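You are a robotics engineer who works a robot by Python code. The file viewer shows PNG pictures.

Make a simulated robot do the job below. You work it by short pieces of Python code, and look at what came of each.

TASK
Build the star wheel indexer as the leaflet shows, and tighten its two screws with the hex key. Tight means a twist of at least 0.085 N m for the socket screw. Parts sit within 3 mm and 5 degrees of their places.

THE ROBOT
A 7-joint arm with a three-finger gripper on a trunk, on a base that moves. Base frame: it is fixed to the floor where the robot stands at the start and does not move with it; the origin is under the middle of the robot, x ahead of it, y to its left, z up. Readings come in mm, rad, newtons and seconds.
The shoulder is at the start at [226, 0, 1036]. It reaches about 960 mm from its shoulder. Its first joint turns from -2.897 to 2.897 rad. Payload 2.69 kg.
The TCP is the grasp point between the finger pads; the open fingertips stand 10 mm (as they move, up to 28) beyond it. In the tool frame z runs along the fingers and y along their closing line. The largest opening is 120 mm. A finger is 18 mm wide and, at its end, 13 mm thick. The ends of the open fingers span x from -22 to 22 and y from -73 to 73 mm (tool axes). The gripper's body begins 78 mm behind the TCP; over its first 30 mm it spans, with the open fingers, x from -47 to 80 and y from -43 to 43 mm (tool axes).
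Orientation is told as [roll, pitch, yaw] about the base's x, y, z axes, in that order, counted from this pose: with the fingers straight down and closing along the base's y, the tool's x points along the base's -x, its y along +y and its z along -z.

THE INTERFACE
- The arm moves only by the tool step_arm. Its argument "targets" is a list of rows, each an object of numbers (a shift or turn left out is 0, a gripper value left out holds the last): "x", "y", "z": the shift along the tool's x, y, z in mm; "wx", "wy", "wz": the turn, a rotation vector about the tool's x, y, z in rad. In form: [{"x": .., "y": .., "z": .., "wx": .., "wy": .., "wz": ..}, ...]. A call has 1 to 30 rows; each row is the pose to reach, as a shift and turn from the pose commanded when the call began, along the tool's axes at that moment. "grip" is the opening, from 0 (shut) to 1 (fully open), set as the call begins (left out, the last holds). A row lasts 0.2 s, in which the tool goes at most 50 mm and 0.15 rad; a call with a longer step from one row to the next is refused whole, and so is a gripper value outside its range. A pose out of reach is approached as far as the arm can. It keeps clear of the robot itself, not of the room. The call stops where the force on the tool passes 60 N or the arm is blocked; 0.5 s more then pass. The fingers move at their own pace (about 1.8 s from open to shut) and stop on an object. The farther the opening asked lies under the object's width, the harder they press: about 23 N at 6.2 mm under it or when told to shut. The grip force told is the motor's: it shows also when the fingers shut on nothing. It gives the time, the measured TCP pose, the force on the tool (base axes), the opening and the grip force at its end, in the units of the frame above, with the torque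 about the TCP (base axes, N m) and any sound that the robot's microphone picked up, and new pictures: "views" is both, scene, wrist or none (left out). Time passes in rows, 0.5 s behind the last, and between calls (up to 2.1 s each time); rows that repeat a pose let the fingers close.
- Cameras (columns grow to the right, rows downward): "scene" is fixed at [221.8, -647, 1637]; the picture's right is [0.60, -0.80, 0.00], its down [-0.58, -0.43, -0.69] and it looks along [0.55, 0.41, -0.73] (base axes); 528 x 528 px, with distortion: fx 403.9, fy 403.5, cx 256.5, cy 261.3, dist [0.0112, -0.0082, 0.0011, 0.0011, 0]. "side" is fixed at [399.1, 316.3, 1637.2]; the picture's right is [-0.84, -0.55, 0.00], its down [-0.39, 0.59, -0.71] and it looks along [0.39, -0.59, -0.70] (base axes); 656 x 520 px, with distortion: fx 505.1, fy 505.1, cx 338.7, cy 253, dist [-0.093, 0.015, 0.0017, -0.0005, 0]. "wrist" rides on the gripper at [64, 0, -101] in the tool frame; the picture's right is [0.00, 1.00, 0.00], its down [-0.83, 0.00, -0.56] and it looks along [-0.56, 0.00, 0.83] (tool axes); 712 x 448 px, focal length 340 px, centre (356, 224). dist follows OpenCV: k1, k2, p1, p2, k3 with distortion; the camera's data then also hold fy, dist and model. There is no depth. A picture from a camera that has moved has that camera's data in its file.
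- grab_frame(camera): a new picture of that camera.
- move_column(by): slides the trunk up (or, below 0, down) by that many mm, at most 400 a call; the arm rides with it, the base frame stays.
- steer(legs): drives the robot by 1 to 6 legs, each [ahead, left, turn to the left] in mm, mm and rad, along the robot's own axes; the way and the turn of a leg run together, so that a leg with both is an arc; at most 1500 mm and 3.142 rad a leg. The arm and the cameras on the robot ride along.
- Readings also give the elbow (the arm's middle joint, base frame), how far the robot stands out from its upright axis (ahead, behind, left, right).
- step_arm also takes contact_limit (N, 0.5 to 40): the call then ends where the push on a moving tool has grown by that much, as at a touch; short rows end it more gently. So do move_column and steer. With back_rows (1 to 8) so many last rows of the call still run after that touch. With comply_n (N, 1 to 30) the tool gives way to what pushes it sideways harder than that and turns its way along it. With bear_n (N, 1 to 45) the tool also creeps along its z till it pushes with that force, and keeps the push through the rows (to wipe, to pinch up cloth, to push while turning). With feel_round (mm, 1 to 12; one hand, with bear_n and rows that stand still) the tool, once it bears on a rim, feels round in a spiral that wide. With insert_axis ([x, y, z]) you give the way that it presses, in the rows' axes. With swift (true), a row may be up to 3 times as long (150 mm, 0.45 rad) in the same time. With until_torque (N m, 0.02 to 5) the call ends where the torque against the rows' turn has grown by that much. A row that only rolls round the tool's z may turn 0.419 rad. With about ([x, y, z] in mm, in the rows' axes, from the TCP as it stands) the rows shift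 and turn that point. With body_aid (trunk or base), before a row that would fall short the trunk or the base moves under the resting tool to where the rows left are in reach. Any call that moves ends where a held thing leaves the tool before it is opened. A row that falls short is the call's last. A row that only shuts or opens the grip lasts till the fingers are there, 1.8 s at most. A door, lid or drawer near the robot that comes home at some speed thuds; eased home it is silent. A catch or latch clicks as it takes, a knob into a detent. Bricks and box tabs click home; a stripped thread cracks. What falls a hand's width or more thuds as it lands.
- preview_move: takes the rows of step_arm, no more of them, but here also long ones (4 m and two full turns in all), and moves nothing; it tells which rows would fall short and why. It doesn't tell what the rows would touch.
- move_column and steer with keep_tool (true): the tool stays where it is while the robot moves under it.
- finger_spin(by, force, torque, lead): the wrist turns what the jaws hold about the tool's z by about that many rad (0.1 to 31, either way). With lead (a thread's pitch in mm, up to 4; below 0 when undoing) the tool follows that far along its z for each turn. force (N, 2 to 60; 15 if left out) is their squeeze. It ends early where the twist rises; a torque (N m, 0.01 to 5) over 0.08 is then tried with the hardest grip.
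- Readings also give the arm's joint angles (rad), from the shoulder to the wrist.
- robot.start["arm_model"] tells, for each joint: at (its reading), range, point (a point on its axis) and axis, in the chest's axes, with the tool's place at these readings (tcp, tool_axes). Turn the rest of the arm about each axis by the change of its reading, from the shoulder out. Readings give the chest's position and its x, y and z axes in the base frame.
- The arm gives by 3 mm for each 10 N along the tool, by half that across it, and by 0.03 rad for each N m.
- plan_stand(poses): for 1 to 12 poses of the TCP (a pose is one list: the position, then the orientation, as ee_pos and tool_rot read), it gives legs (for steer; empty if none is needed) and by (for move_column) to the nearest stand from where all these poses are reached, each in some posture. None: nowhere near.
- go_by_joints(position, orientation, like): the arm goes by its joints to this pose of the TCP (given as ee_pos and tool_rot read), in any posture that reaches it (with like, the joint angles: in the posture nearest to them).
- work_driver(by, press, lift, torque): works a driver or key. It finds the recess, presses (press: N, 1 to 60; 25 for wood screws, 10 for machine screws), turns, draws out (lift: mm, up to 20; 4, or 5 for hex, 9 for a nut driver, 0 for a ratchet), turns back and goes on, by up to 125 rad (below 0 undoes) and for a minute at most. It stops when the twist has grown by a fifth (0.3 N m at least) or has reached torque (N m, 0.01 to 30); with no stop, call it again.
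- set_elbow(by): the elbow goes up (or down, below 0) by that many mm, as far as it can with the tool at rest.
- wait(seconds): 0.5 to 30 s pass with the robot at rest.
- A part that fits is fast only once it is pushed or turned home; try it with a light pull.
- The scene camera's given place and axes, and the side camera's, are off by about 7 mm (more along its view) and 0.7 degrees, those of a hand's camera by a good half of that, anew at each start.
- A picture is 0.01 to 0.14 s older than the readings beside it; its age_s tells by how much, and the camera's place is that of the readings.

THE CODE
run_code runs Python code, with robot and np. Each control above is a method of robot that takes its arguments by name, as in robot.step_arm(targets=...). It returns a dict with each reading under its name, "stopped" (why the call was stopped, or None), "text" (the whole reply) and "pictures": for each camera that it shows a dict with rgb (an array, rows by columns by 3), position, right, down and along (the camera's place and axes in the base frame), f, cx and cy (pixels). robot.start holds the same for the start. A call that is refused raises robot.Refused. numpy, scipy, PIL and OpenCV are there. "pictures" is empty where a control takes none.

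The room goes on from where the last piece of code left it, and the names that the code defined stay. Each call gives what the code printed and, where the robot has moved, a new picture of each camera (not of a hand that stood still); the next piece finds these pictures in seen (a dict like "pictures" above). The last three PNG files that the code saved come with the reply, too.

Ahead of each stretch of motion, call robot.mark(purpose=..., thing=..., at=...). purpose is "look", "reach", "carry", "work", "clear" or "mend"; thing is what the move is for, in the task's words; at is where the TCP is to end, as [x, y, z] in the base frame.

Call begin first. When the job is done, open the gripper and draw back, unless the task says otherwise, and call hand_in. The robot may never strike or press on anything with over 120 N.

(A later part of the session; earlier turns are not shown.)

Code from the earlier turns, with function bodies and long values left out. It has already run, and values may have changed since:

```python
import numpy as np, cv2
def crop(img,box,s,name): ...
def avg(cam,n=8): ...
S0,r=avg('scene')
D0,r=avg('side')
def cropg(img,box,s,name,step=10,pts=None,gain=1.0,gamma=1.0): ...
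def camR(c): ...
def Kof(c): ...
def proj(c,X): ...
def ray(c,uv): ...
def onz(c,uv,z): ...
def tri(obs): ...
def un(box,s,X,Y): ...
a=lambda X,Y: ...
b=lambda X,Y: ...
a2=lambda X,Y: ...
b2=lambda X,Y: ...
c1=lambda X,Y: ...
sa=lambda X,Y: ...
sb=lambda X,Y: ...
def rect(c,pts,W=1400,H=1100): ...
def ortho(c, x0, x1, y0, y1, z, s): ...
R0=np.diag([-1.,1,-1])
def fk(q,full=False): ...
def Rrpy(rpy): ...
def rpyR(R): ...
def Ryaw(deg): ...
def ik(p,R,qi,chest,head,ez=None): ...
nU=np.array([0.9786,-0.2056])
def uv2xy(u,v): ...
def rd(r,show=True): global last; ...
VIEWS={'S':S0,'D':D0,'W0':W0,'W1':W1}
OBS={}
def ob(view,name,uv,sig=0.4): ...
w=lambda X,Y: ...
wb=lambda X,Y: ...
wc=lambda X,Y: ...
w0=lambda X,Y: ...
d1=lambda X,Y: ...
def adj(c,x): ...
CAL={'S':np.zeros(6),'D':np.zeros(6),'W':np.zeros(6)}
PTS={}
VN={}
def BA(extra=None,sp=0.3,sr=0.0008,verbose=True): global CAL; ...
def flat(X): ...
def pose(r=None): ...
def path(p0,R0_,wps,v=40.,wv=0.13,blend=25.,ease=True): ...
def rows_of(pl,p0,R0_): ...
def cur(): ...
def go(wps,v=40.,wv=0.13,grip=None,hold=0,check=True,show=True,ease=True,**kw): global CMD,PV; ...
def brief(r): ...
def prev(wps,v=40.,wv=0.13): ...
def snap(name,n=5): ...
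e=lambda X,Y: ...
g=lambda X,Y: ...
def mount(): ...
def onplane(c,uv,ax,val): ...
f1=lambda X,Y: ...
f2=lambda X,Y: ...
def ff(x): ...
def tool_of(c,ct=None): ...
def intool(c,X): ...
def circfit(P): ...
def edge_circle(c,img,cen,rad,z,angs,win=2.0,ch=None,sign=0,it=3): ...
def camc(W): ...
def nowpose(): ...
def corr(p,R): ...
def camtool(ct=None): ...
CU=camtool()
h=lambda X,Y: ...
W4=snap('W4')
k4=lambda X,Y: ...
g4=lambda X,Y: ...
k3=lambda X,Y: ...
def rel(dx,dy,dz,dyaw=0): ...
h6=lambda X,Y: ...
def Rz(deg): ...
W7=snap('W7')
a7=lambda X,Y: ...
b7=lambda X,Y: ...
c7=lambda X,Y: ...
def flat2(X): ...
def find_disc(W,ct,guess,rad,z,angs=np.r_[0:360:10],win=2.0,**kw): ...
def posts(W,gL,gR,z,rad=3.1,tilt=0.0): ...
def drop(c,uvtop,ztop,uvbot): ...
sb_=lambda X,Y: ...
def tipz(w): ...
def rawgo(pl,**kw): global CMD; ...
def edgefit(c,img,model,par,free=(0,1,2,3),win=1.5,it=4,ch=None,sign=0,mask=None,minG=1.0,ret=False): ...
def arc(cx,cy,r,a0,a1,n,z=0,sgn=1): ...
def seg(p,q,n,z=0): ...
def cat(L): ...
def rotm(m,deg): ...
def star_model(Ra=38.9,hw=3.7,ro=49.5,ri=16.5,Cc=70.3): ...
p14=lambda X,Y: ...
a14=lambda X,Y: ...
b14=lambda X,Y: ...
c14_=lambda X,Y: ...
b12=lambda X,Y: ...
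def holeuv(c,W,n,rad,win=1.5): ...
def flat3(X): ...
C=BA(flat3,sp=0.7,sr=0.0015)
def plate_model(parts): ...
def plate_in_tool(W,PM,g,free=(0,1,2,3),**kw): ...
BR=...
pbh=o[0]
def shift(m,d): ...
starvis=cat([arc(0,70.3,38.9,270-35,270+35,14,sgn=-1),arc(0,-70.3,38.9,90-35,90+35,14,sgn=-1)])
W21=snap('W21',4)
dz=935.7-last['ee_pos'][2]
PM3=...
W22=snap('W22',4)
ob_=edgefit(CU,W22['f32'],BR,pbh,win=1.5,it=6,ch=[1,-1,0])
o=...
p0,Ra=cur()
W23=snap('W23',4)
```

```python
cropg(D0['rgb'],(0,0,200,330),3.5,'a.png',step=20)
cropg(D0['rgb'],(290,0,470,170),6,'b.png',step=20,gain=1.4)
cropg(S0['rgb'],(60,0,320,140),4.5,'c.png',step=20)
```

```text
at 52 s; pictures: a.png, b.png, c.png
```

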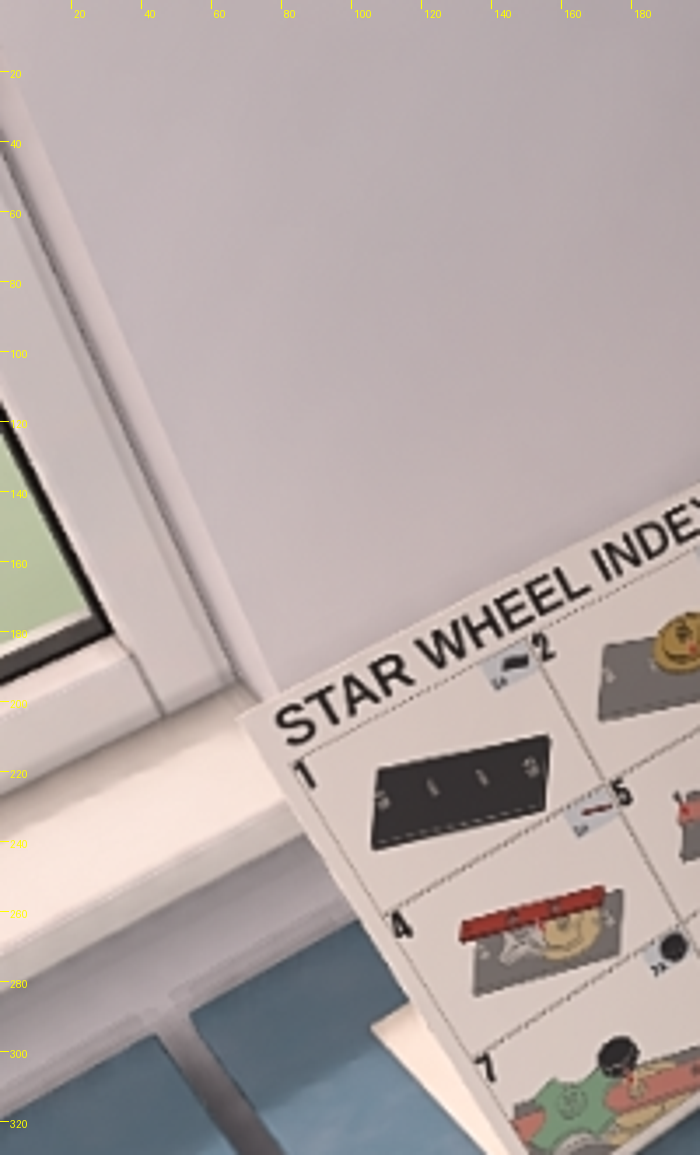

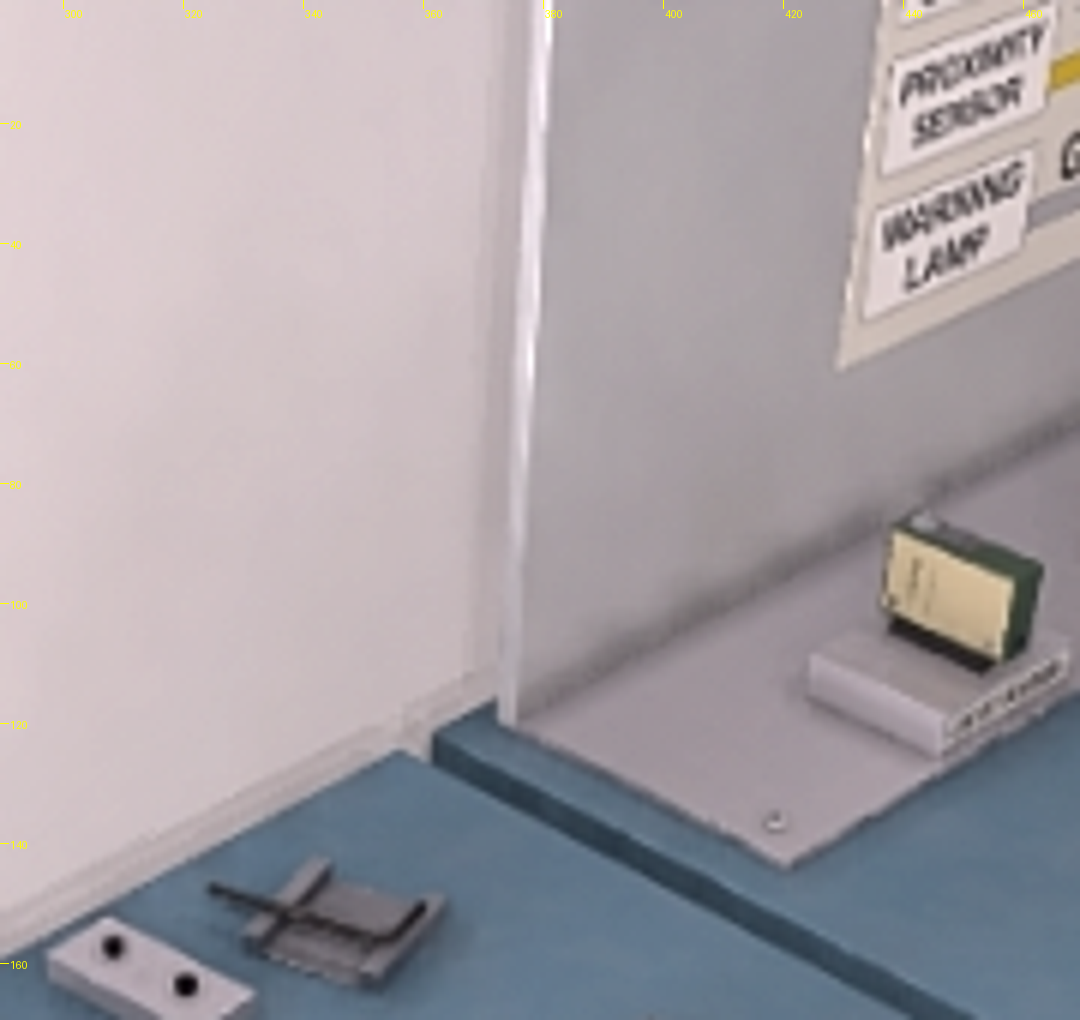

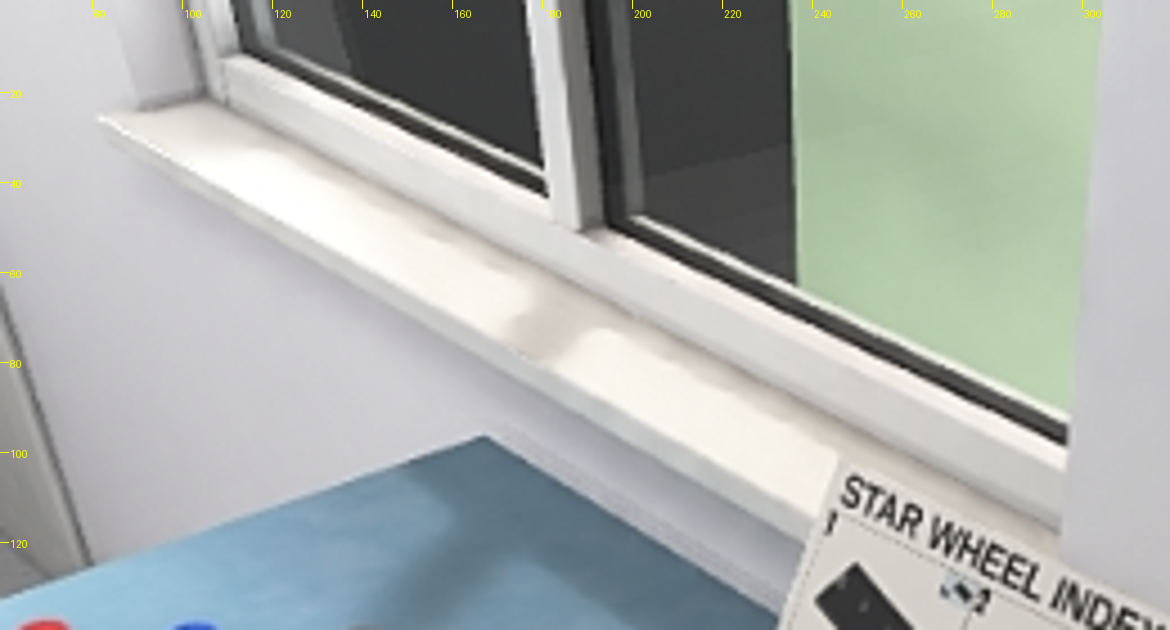

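```python
for ps,pd in (((297,100),un((0,0),3.5,272,690)),((303.5,10),un((0,0),3.5,105,320))):
    d1_=ray(C['S'],ps)[0][:2]; d2_=ray(C['D'],pd)[0][:2]
    t=np.linalg.solve(np.c_[d1_,-d2_],C['D']['position'][:2]-C['S']['position'][:2]); X=C['S']['position'][:2]+t[0]*d1_; print(X.round(),(X@nU-588.8).round(1))
S4,_=avg('scene',3); D4,_=avg('side',3)
pt,Rt=pose()
ring=lambda r_,z,cx=0: [pt+Rt@np.array([cx+r_*np.cos(a_),r_*np.sin(a_),z]) for a_ in np.linspace(0,2*np.pi,40)]
pts=np.array(ring(47,-100)+ring(47,-165)+ring(47,-235))
cropg(S4['rgb'],(320,170,450,320),7,'a.png',pts=proj(C['S'],pts))
cropg(D4['rgb'],(340,40,460,200),7,'b.png',pts=proj(C['D'],pts))
```

```text
[1271.  -42.] 663.3
[1270.  -40.] 662.2
at 52 s; pictures: a.png, b.png
```

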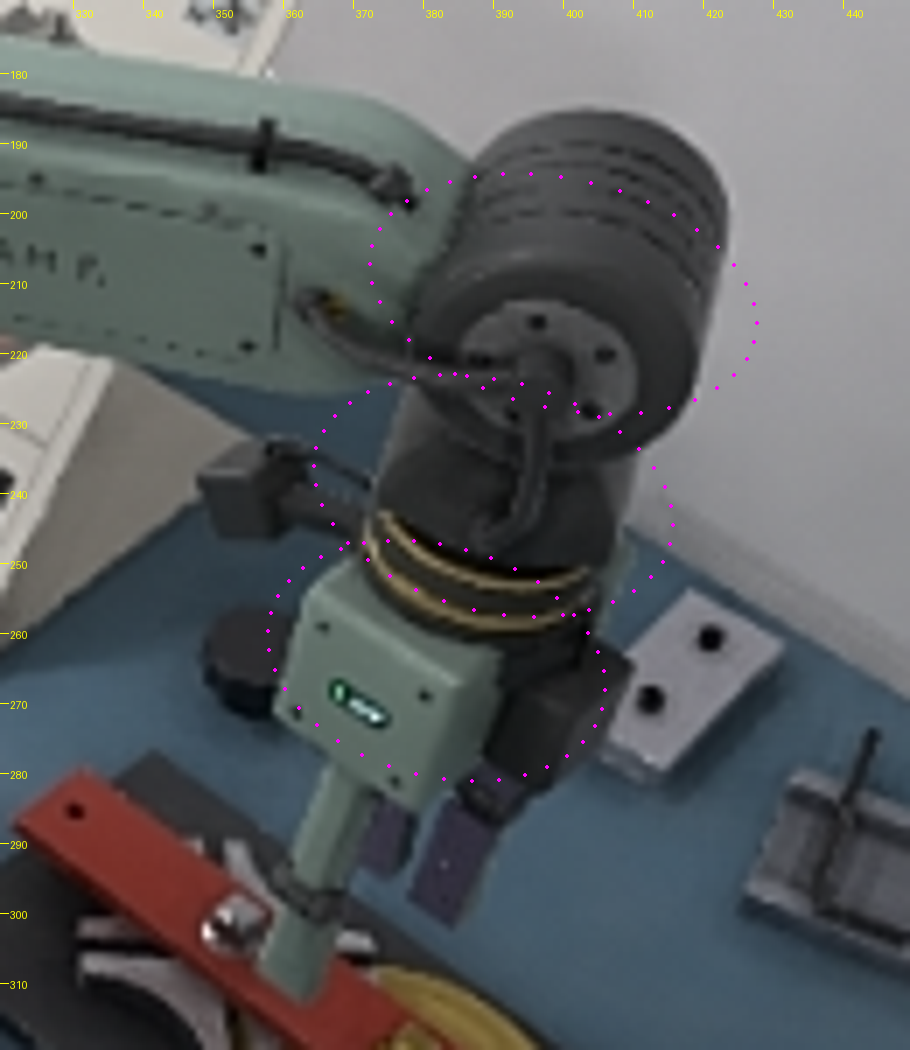

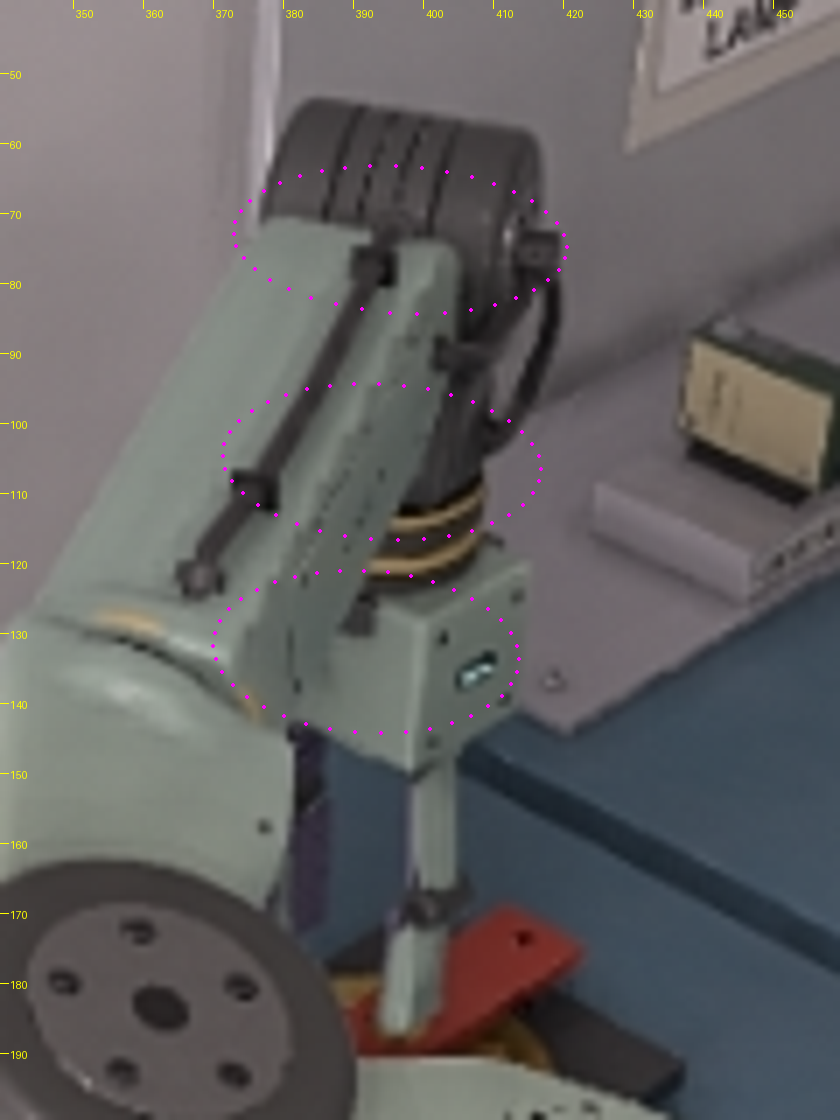

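```python
sN=PTS['scrN'].copy(); sF=PTS['scrF'].copy()
robot.mark(purpose='reach',thing='first socket screw',at=[float(sN[0]),float(sN[1]),892])
r=rd(robot.steer(legs=[[68,-30,0]]),False); CMD=None; brief(r); print(r['robot x, y, heading'])
wps=[((sN[0],sN[1],925),Ryaw(-102.3))]
prev(wps+[((sF[0],sF[1],892),Ryaw(-102.3)),((sF[0],sF[1],950),Ryaw(-102.3))])
```

```text
t 53.4 pos [880.5, -572.8, 954.1] rpy [-6.0000e-02  1.7000e-01 -1.0176e+02] F [-0.1, 0.2, -0.4] T [0.04, 0.05, -0.01] w 48.1 gf 0.0 stop None
   q [-0.757, 1.861, 1.386, 1.843, -1.902, -1.665, 0.438] elbow [766.0, -236.5, 1147.3] chest [357.5, -360.7, 1035.7]
[234.4, -334.6, -0.214]
9 rows: every row is in reach
at 53 s; pictures: scene, wrist, side
```

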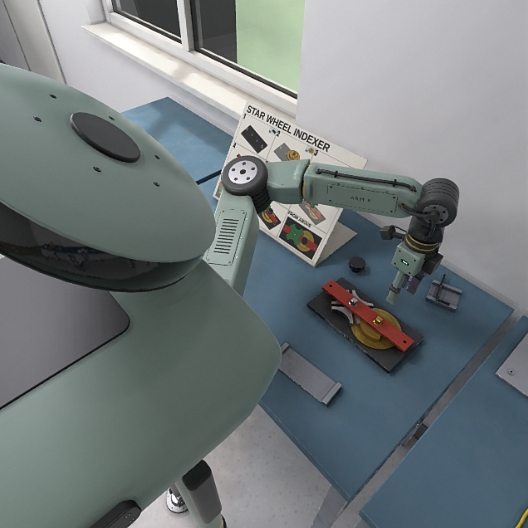

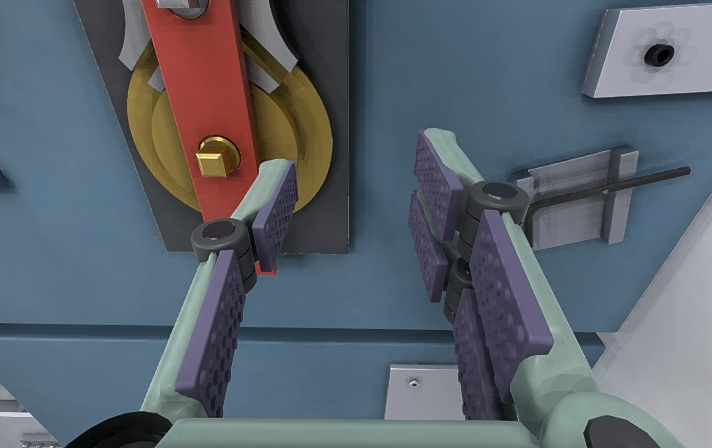

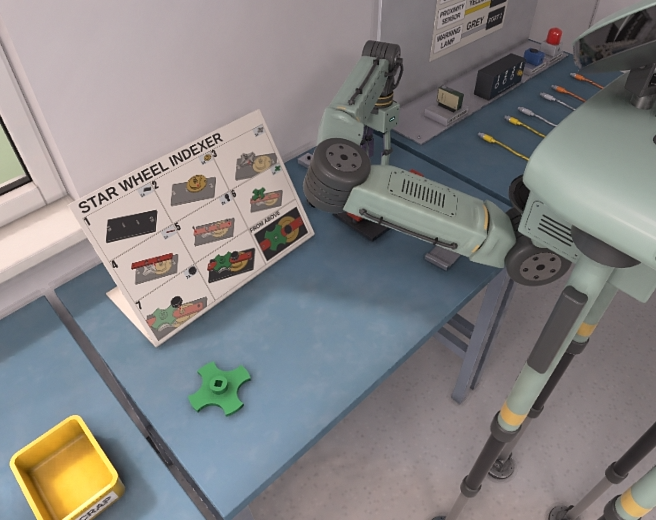

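```python
W24=snap('W24',4)
go(wps,grip=20/120,v=36)
W25=snap('W25',5)
c25=camc(W25)
cropg(W25['rgb'],(0,0,712,448),2,'a.png',step=50,gamma=0.8,pts=proj(c25,[PTS[n] for n in('scrN','scrF','blk1','blk2','blk3','blk4','keyTip','keyShort')]))
cropg(W25['rgb'],(280,100,480,200),7,'b.png',gamma=0.6)
cropg(W24['rgb'],(500,0,712,260),5,'c.png',gamma=0.7)
```

```text
W24 cam in tool [  62.4     1.38 -100.21] [0.0029 1.     0.0018]
t 55.2 pos [1035.4, -566.7, 925.2] rpy [  -0.11   -0.11 -102.39] F [0.5, -0.3, -0.1] T [-0.06, 0.05, 0.04] w 19.8 gf 0.0 stop None
   q [-0.553, 1.777, 1.508, 1.272, -1.752, -1.691, 0.84] elbow [801.6, -298.6, 1111.3] chest [357.5, -360.8, 1035.4]
   | joints allow a turn about the tool's z of: [2.094, -4.014]
W25 cam in tool [  63.14    1.04 -100.63] [ 0.0033  1.     -0.0012]
at 55 s; pictures: scene, wrist, side, a.png, b.png, c.png
```

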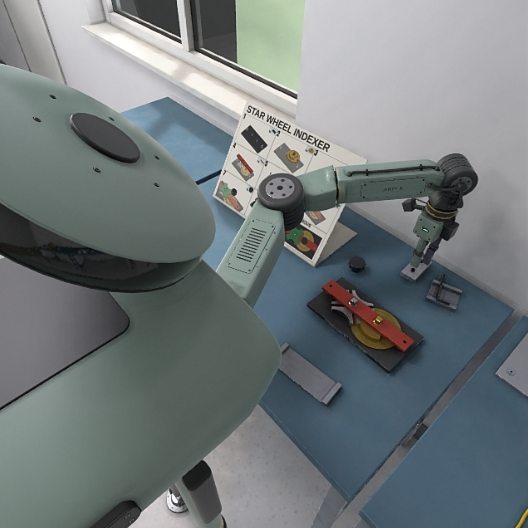

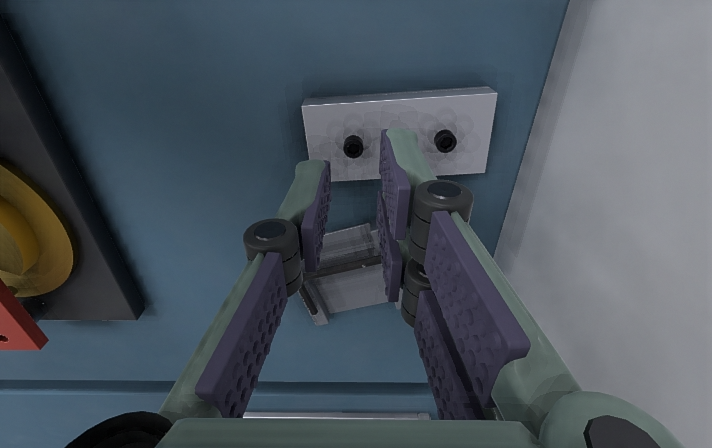

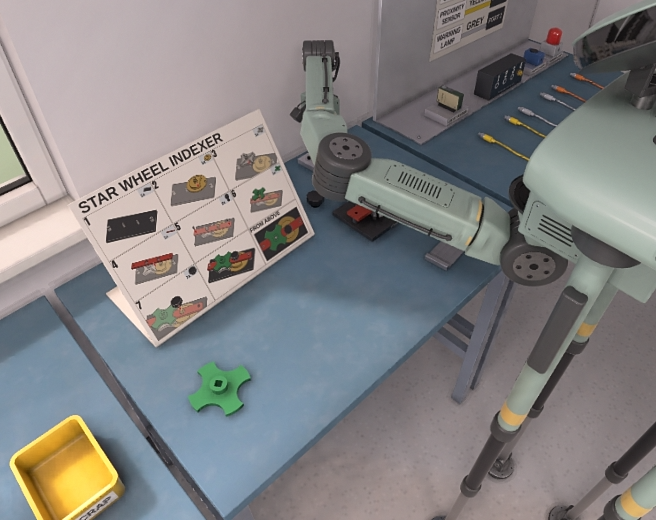

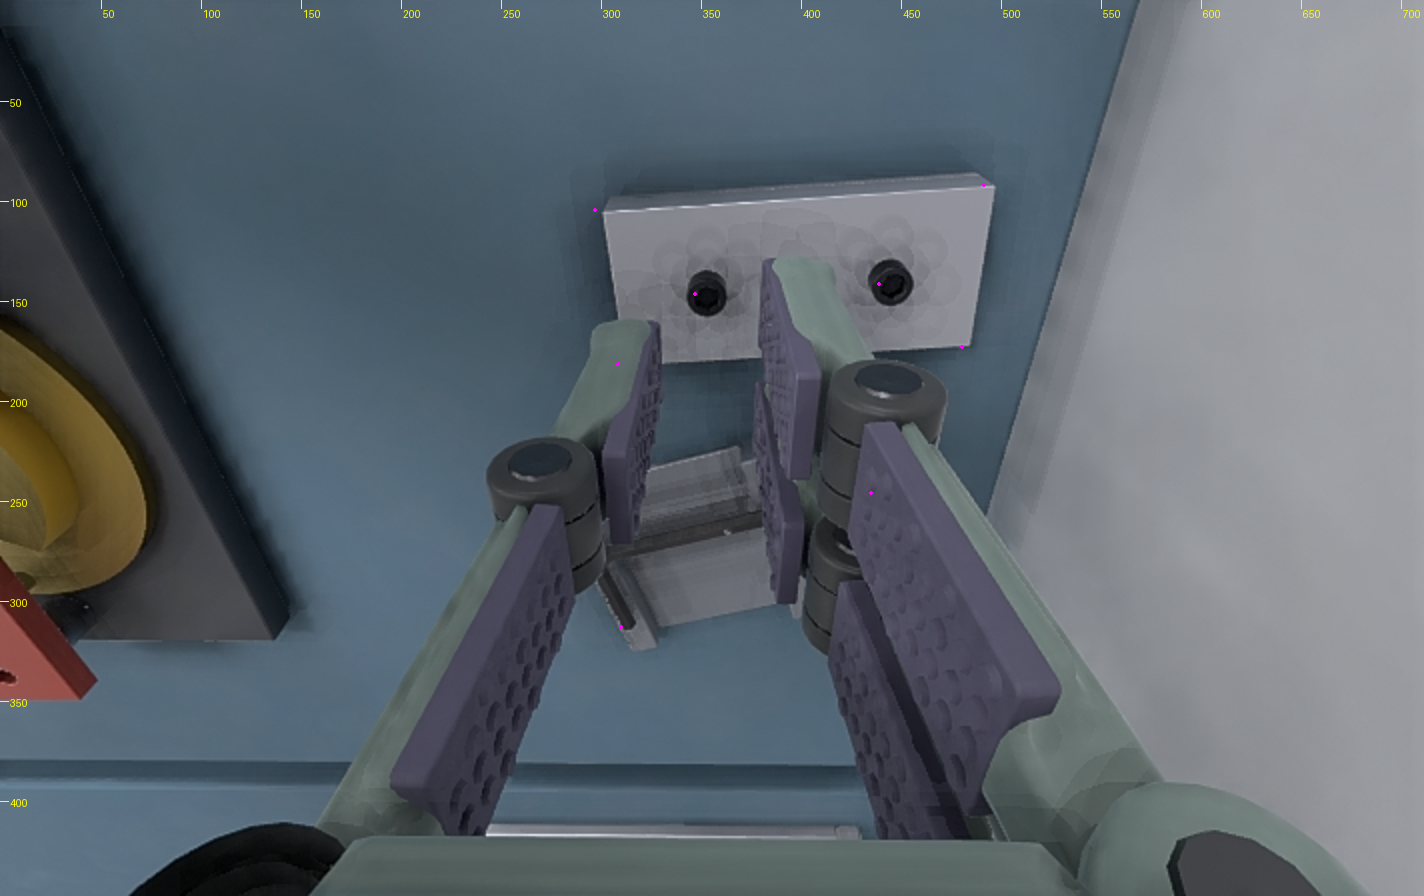

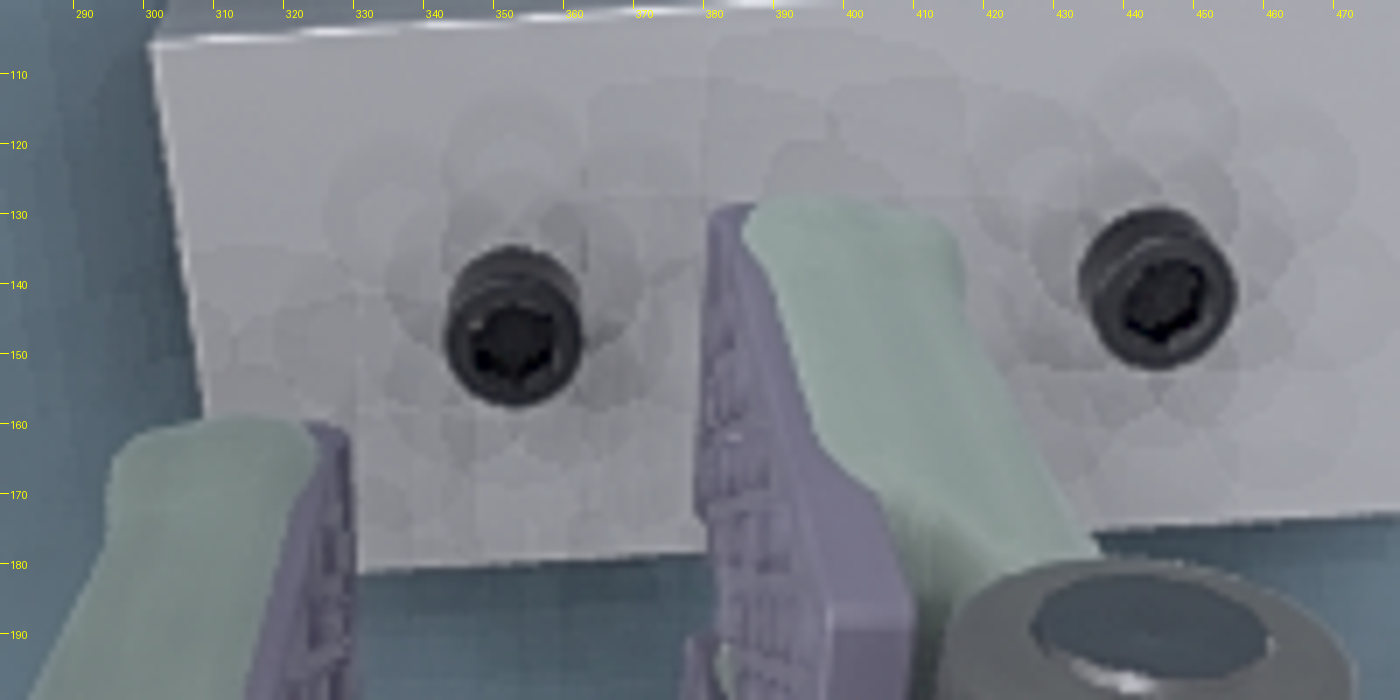

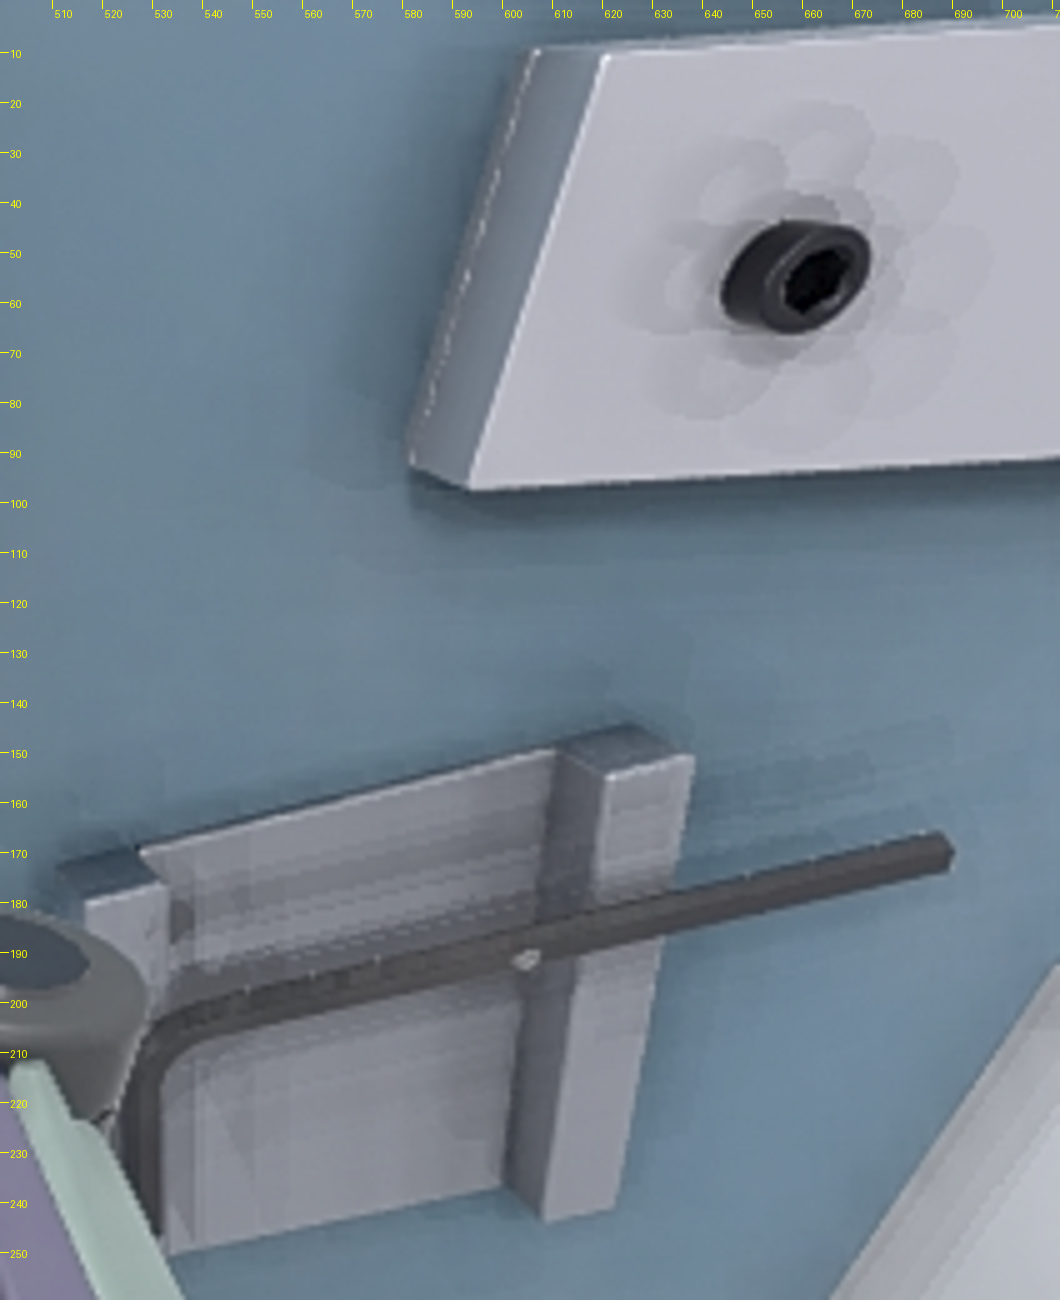

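```python
b25=lambda X,Y: un((280,100),7,X,Y); c24=lambda X,Y: un((500,0),5,X,Y)
for k,p in {'scrN':b25(514,343),'scrF':b25(1165,301),'blk4':b25(152,46),'blk1':p14(994,187),'blk2':p14(971,345),'plFR':p14(273,639)}.items(): ob('W25',k,p,0.4)
for k,p in {'scrN':c24(815,278),'blk4':c24(606,57),'blk3':c24(469,491),'keyTip':c24(950,851),'plFR':(348.5,253),'rk1':c24(694,756),'rk2':c24(609,776),'rk3':c24(544,1221),'rk4':c24(613,1208),'rk5':c24(86,905)}.items(): ob('W24',k,p,0.7 if k in('plFR','keyTip') else 0.35)
for k,p in {'rk1':c7(776,461),'rk2':c7(752,424),'rk3':c7(291,506),'rk4':c7(313,543),'rk5':c7(597,162),'rk6':c7(624,208),'rk7':c7(83,262),'rk8':c7(117,306)}.items(): ob('W7',k,p,0.5)
for k,p in {'rk3':b14(505,997),'rk4':b14(571,986),'rk5':b14(107,757),'rk6':b14(186,742)}.items(): ob('W14',k,p,0.5)
ob('W25','rk7',p14(637,651),0.7); ob('W25','rk8',p14(658,647),0.7); ob('W25','keyShort',p14(629,628),0.8)
for key in (('W4','scrN'),('W4','scrF'),('W7','scrN'),('S','scrN'),('S','scrF'),('D','scrN'),('D','scrF'),('W1','scrN'),('W1','scrF')): OBS[key]=(OBS[key][0],2.0)
def flat4(X):
    z=np.array([X['rk%d'%i][2] for i in range(1,9)]); return flat3(X)+list((z-z.mean())/0.1)
VIEWS.pop('W18',None)
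C=BA(flat4,sp=0.7,sr=0.0015,verbose=False); print(CAL['W'][:3].round(2),np.degrees(CAL['W'][3:]).round(2),{v:VN[v][:3].round(2) for v in('W24','W25')})
for n in ['scrN','scrF','blk1','blk4','keyTip','keyShort','postL','postR']+['rk%d'%i for i in range(1,9)]: print(n,PTS[n].round(2),(R0@intool(C['W25'],PTS[n])).round(2))
zs=(R0@intool(C['W25'],PTS['scrN']))[2]
print(edge_circle(CU,W25['f32'],(0,-1),4.6,zs-0.4,np.r_[-90:91:10],win=1.2))
print(edge_circle(CU,W25['f32'],(0,-1),4.6,zs-5.5,np.r_[110:251:10],win=1.2))
print(drop(C['W24'],c24(869,262),PTS['scrN'][2],c24(869,262)),[onz(C['W24'],c24(*p),PTS['scrN'][2]).round(1) for p in ((762,300),(869,255))])
```

```text
[ 1.88 -0.18  2.1 ] [0.11 0.13 0.28] {'W24': array([-0.64, -0.35, -1.06]), 'W25': array([-0.38,  0.03,  0.19])}
scrN [1036.47 -565.44  868.56] [ -2.98  -0.96 -56.39]
scrF [1080.19 -571.75  868.56] [ -6.26  43.08 -56.29]
blk1 [1105.38 -555.71  861.84] [-27.37  64.23 -62.95]
blk4 [1016.69 -542.81  861.88] [-20.81 -25.15 -63.13]
keyTip [1073.74 -636.93  864.  ] [ 58.77  50.87 -60.86]
keyShort [ 983.94 -679.14  863.15] [119.38 -27.69 -61.93]
postL [ 842.43 -427.67  881.48] [ -95.59 -220.21  -43.97]
postR [ 797.52 -633.29  881.46] [ 114.87 -219.65  -44.08]
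rk1 [1044.11 -620.48  859.65] [ 49.1   18.4  -65.29]
rk2 [1034.81 -621.28  859.64] [ 51.89   9.49 -65.32]
rk3 [1040.99 -690.46  859.66] [118.11  30.47 -65.28]
rk4 [1050.   -690.05  859.65] [115.76  39.17 -65.26]
rk5 [ 974.48 -626.66  859.66] [ 70.17 -48.25 -65.45]
rk6 [ 984.01 -625.77  859.66] [ 67.25 -39.14 -65.42]
rk7 [ 981.45 -695.98  859.62] [136.35 -26.48 -65.46]
rk8 [ 990.19 -695.12  859.65] [133.62 -18.13 -65.41]
(array([ -2.69662044,  -0.90698148, -56.79281343]), np.float64(4.795480723862384), np.float64(0.06764655419832798))
(array([ -2.15385003,  -0.96927759, -61.89281343]), np.float64(4.7877049369530535), np.float64(0.47824595532509856))
(np.float64(0.0), np.float64(0.0)) [array([1031.9, -566.4,  868.6]), array([1040.9, -564.2,  868.6])]
at 55 s; pictures: none, as the robot has not moved
```

```python
go([rel(-2.2,-1.9,-15),rel(-2.2,-1.9,-33.0)],v=14,grip=17/120)
Wa,_=avg('wrist',3)
print(edge_circle(CU,Wa['f32'],(0,1),4.8,-23.6,np.r_[-90:91:10],win=2.2))
cropg(Wa['rgb'],(300,120,420,240),9,'a.png',gamma=0.6)
```

```text
t 56.6 pos [1034.1, -563.4, 891.6] rpy [   0.      0.   -102.39] F [0.3, -0.1, 2.3] T [-0.01, -0.03, -0.01] w 16.3 gf 0.1 stop None
   q [-0.572, 1.735, 1.541, 1.312, -1.723, -1.641, 0.827] elbow [799.5, -288.9, 1096.5] chest [357.2, -360.8, 1036.8]
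   | joints allow a turn about the tool's z of: [2.094, -4.014]
(array([  0.8354958 ,   0.20006209, -23.6       ]), np.float64(4.756172096853185), np.float64(0.062156602843366146))
at 57 s; pictures: scene, wrist, side, a.png
```

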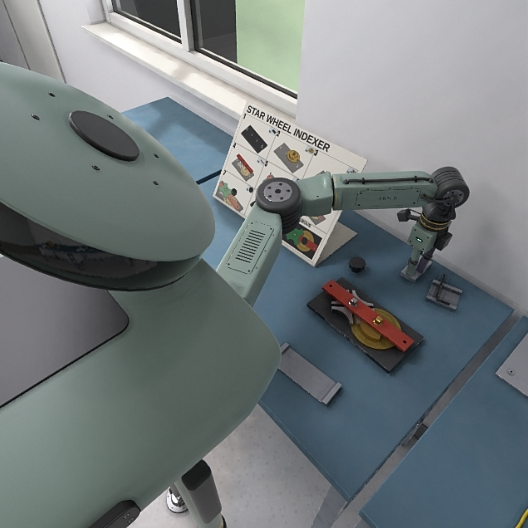

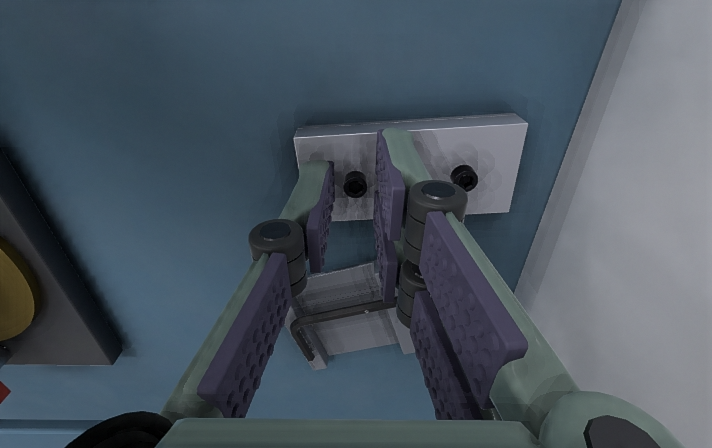

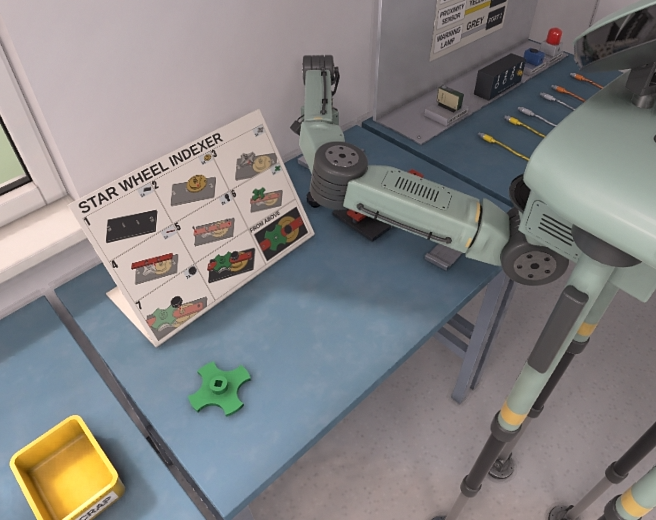

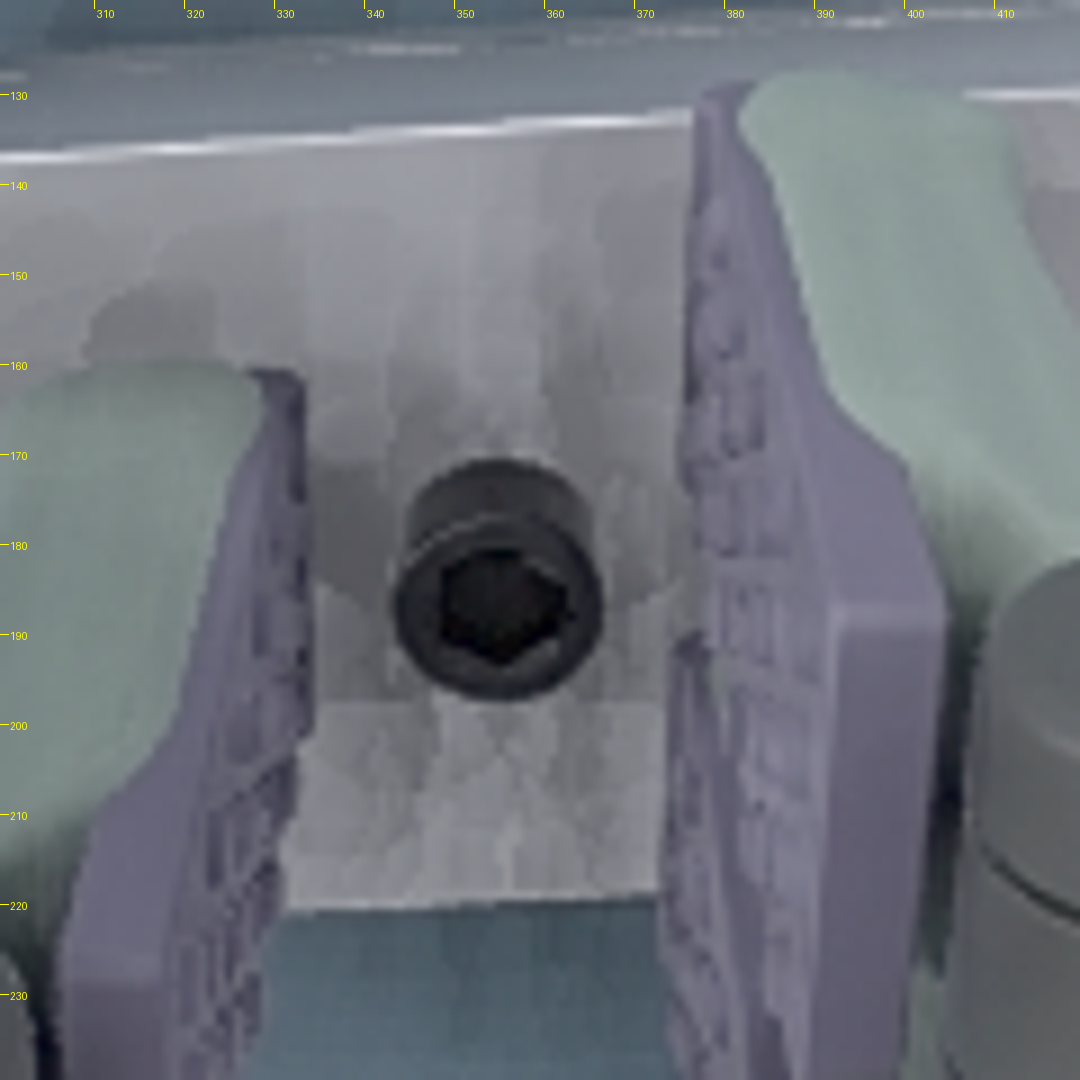

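```python
t=rel(0.3,-0.5,0)
rawgo([t,t,t],grip=0.0)
Wa,_=avg('wrist',3); cropg(Wa['rgb'],(300,120,420,240),8,'a.png',gamma=0.6)
robot.mark(purpose='carry',thing='first socket screw',at=[842.4,-427.7,922])
go([rel(0,0,26)],v=10)
W26=snap('W26',4); VIEWS.pop('W26'); cropg(W26['rgb'],(300,110,420,230),8,'b.png',gamma=0.6)
```

```text
t 57.8 pos [1033.0, -563.3, 891.3] rpy [   0.      0.   -102.39] F [0.0, 0.5, 0.0] T [0.0, 0.0, 0.01] w 5.7 gf 22.7 stop None
   q [-0.576, 1.733, 1.541, 1.321, -1.721, -1.639, 0.822] elbow [799.7, -288.7, 1095.1] chest [357.4, -360.8, 1036.7]
   | mean force: [0.23, 0.28, 0.89]
   | joints allow a turn about the tool's z of: [2.094, -4.014]
t 59.2 pos [1031.6, -563.8, 917.4] rpy [   0.      0.   -102.39] F [-0.2, -0.8, -0.5] T [0.04, 0.01, -0.01] w 5.7 gf 22.4 stop None
   q [-0.571, 1.782, 1.525, 1.3, -1.763, -1.669, 0.831] elbow [796.3, -291.1, 1114.5] chest [357.2, -360.7, 1033.9]
   | joints allow a turn about the tool's z of: [2.094, -4.014]
W26 cam in tool [  64.8     0.41 -101.7 ] [0.0025 1.     0.    ]
at 59 s; pictures: scene, wrist, side, a.png, b.png
```

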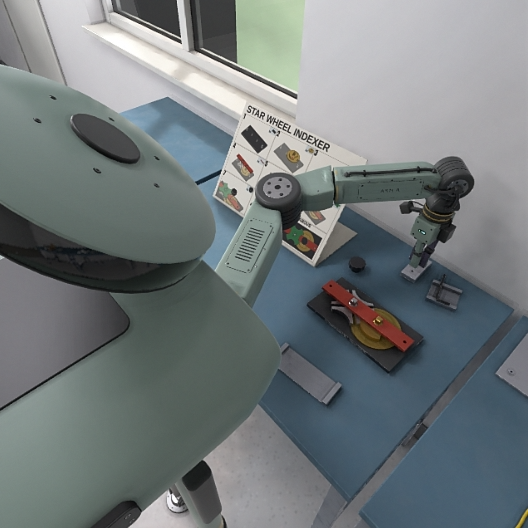

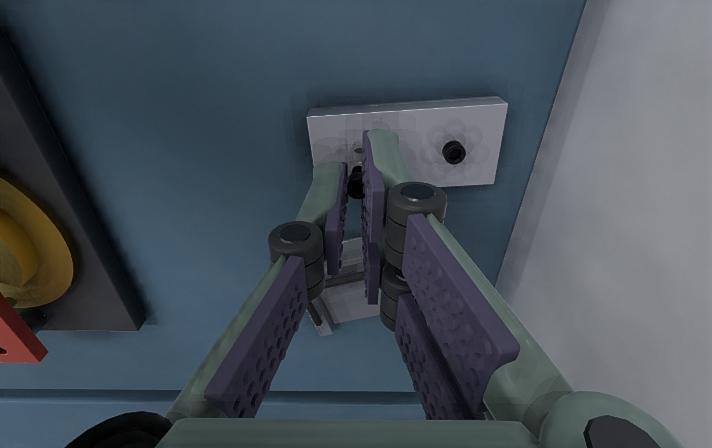

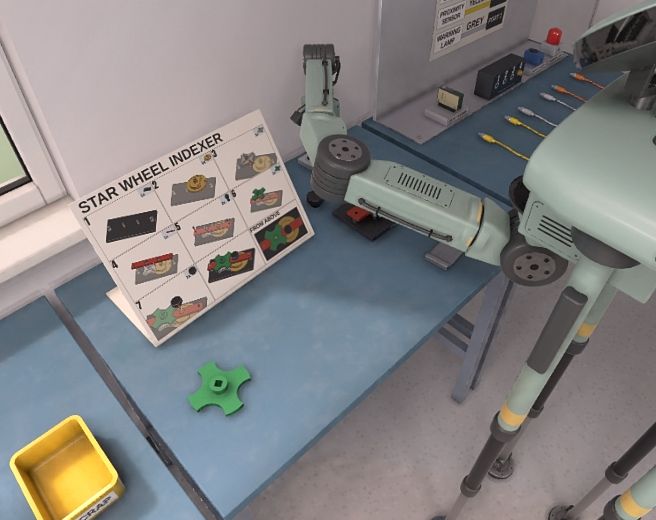

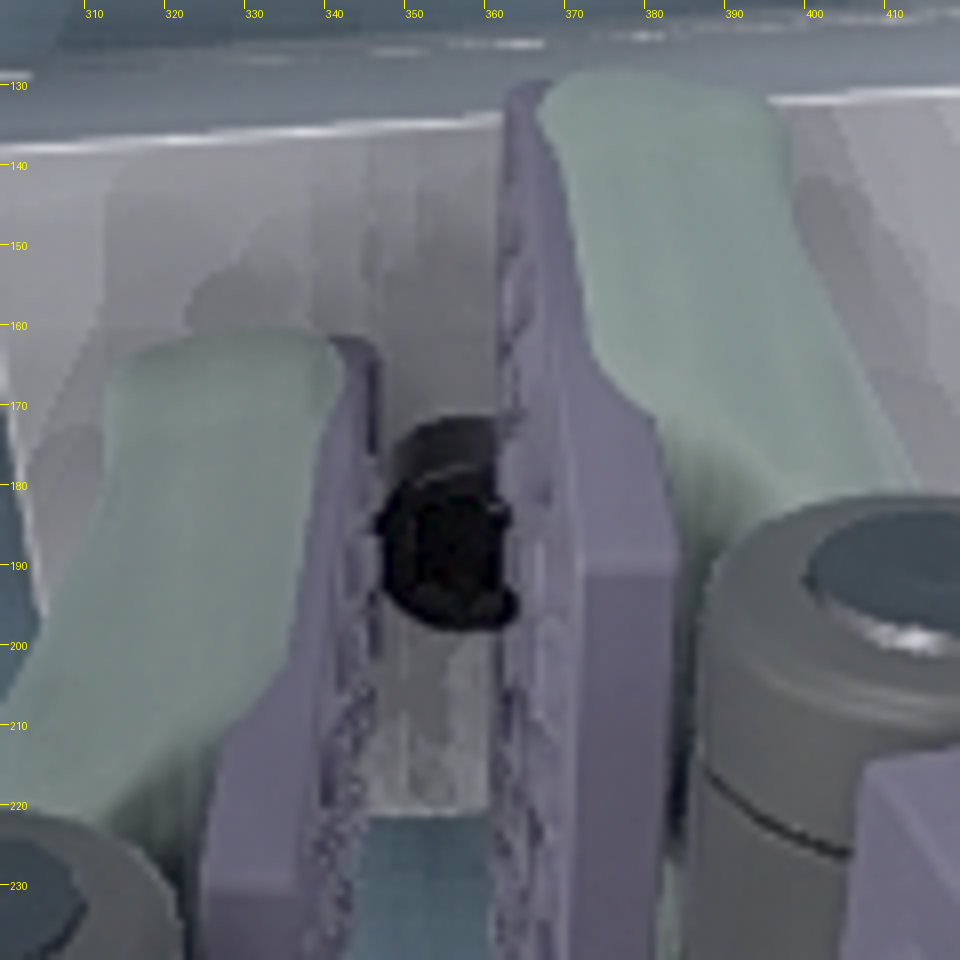

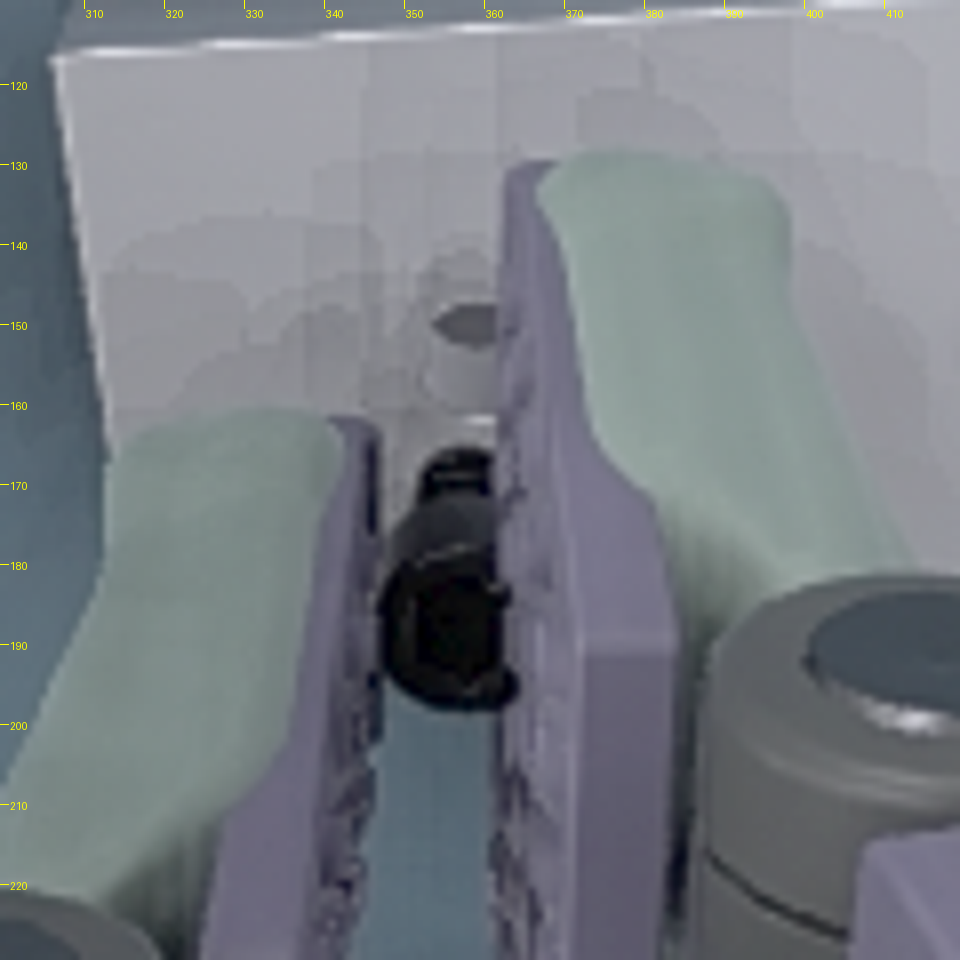

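```python
s26=lambda X,Y: un((300,110),8,X,Y)
hd=edge_circle(CU,W26['f32'],(0.8,1.5),4.75,-23.9,np.r_[-100:20:8],win=1.0); print(hd)
print('head far edge',onz(CU,s26(470,711),-23.9),'left edge',onz(CU,s26(377,620),-23.9),'head bottom near',onz(CU,s26(470,491),-30))
for z in (-38,-40,-42): print(z,onz(CU,s26(468,447),z),onz(CU,s26(417,490),z))
print('block hole',[onz(CU,s26(*p),-56).round(1) for p in ((478,303),(478,421),(424,362))], onz(CU,s26(478,347),-66))
SCR=np.array([0.6,1.6])
yaw=-102.3; tp=PTS['postL']-Rz(yaw)@np.r_[SCR,0]; tp[2]=936
p0,Ra=CMD
go([(p0+[-25,18,22],Ra),(tp+[25,-18,8],Ryaw(yaw)),(tp,Ryaw(yaw))],v=32,hold=1)
W27=snap('W27',4); VIEWS.pop('W27'); cropg(W27['rgb'],(300,110,420,230),8,'b.png',gamma=0.6); cropg(W27['rgb'],(0,0,712,448),2,'a.png',step=50,gamma=0.8)
```

```text
(array([  1.98369347,   1.01366737, -23.9       ]), np.float64(4.230810156948742), np.float64(0.05054215960972121))
head far edge [  6.09326317   1.66823244 -23.9       ] left edge [  0.85007172  -3.11419244 -23.9       ] head bottom near [ -3.48293081   1.56160355 -30.        ]
-38 [ -2.35248249   1.48393623 -38.        ] [  0.22526183  -1.28478731 -38.        ]
-40 [ -1.45613243   1.49777785 -40.        ] [  1.15930287  -1.31142911 -40.        ]
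-42 [ -0.55978238   1.51161948 -42.        ] [  2.09334391  -1.33807091 -42.        ]
block hole [array([ -3.6,   2.1, -56. ]), array([  4. ,   2.2, -56. ]), array([  0.2,  -1.1, -56. ])] [  3.27095536   2.23488473 -66.        ]
t 61.5 pos [841.3, -428.3, 936.5] rpy [ 6.0000e-02  1.1000e-01 -1.0239e+02] F [-0.1, -0.3, -0.3] T [-0.02, 0.0, 0.01] w 5.7 gf 21.9 stop None
   q [-1.197, 1.789, 1.307, 2.128, -1.895, -1.672, 0.599] elbow [673.0, -109.0, 1124.6] chest [358.3, -360.2, 1037.2]
   | joints allow a turn about the tool's z of: [2.443, -1.92]
W27 cam in tool [  64.94    1.65 -100.27] [4.e-03 1.e+00 1.e-04]
at 62 s; pictures: scene, wrist, side, b.png, a.png
```

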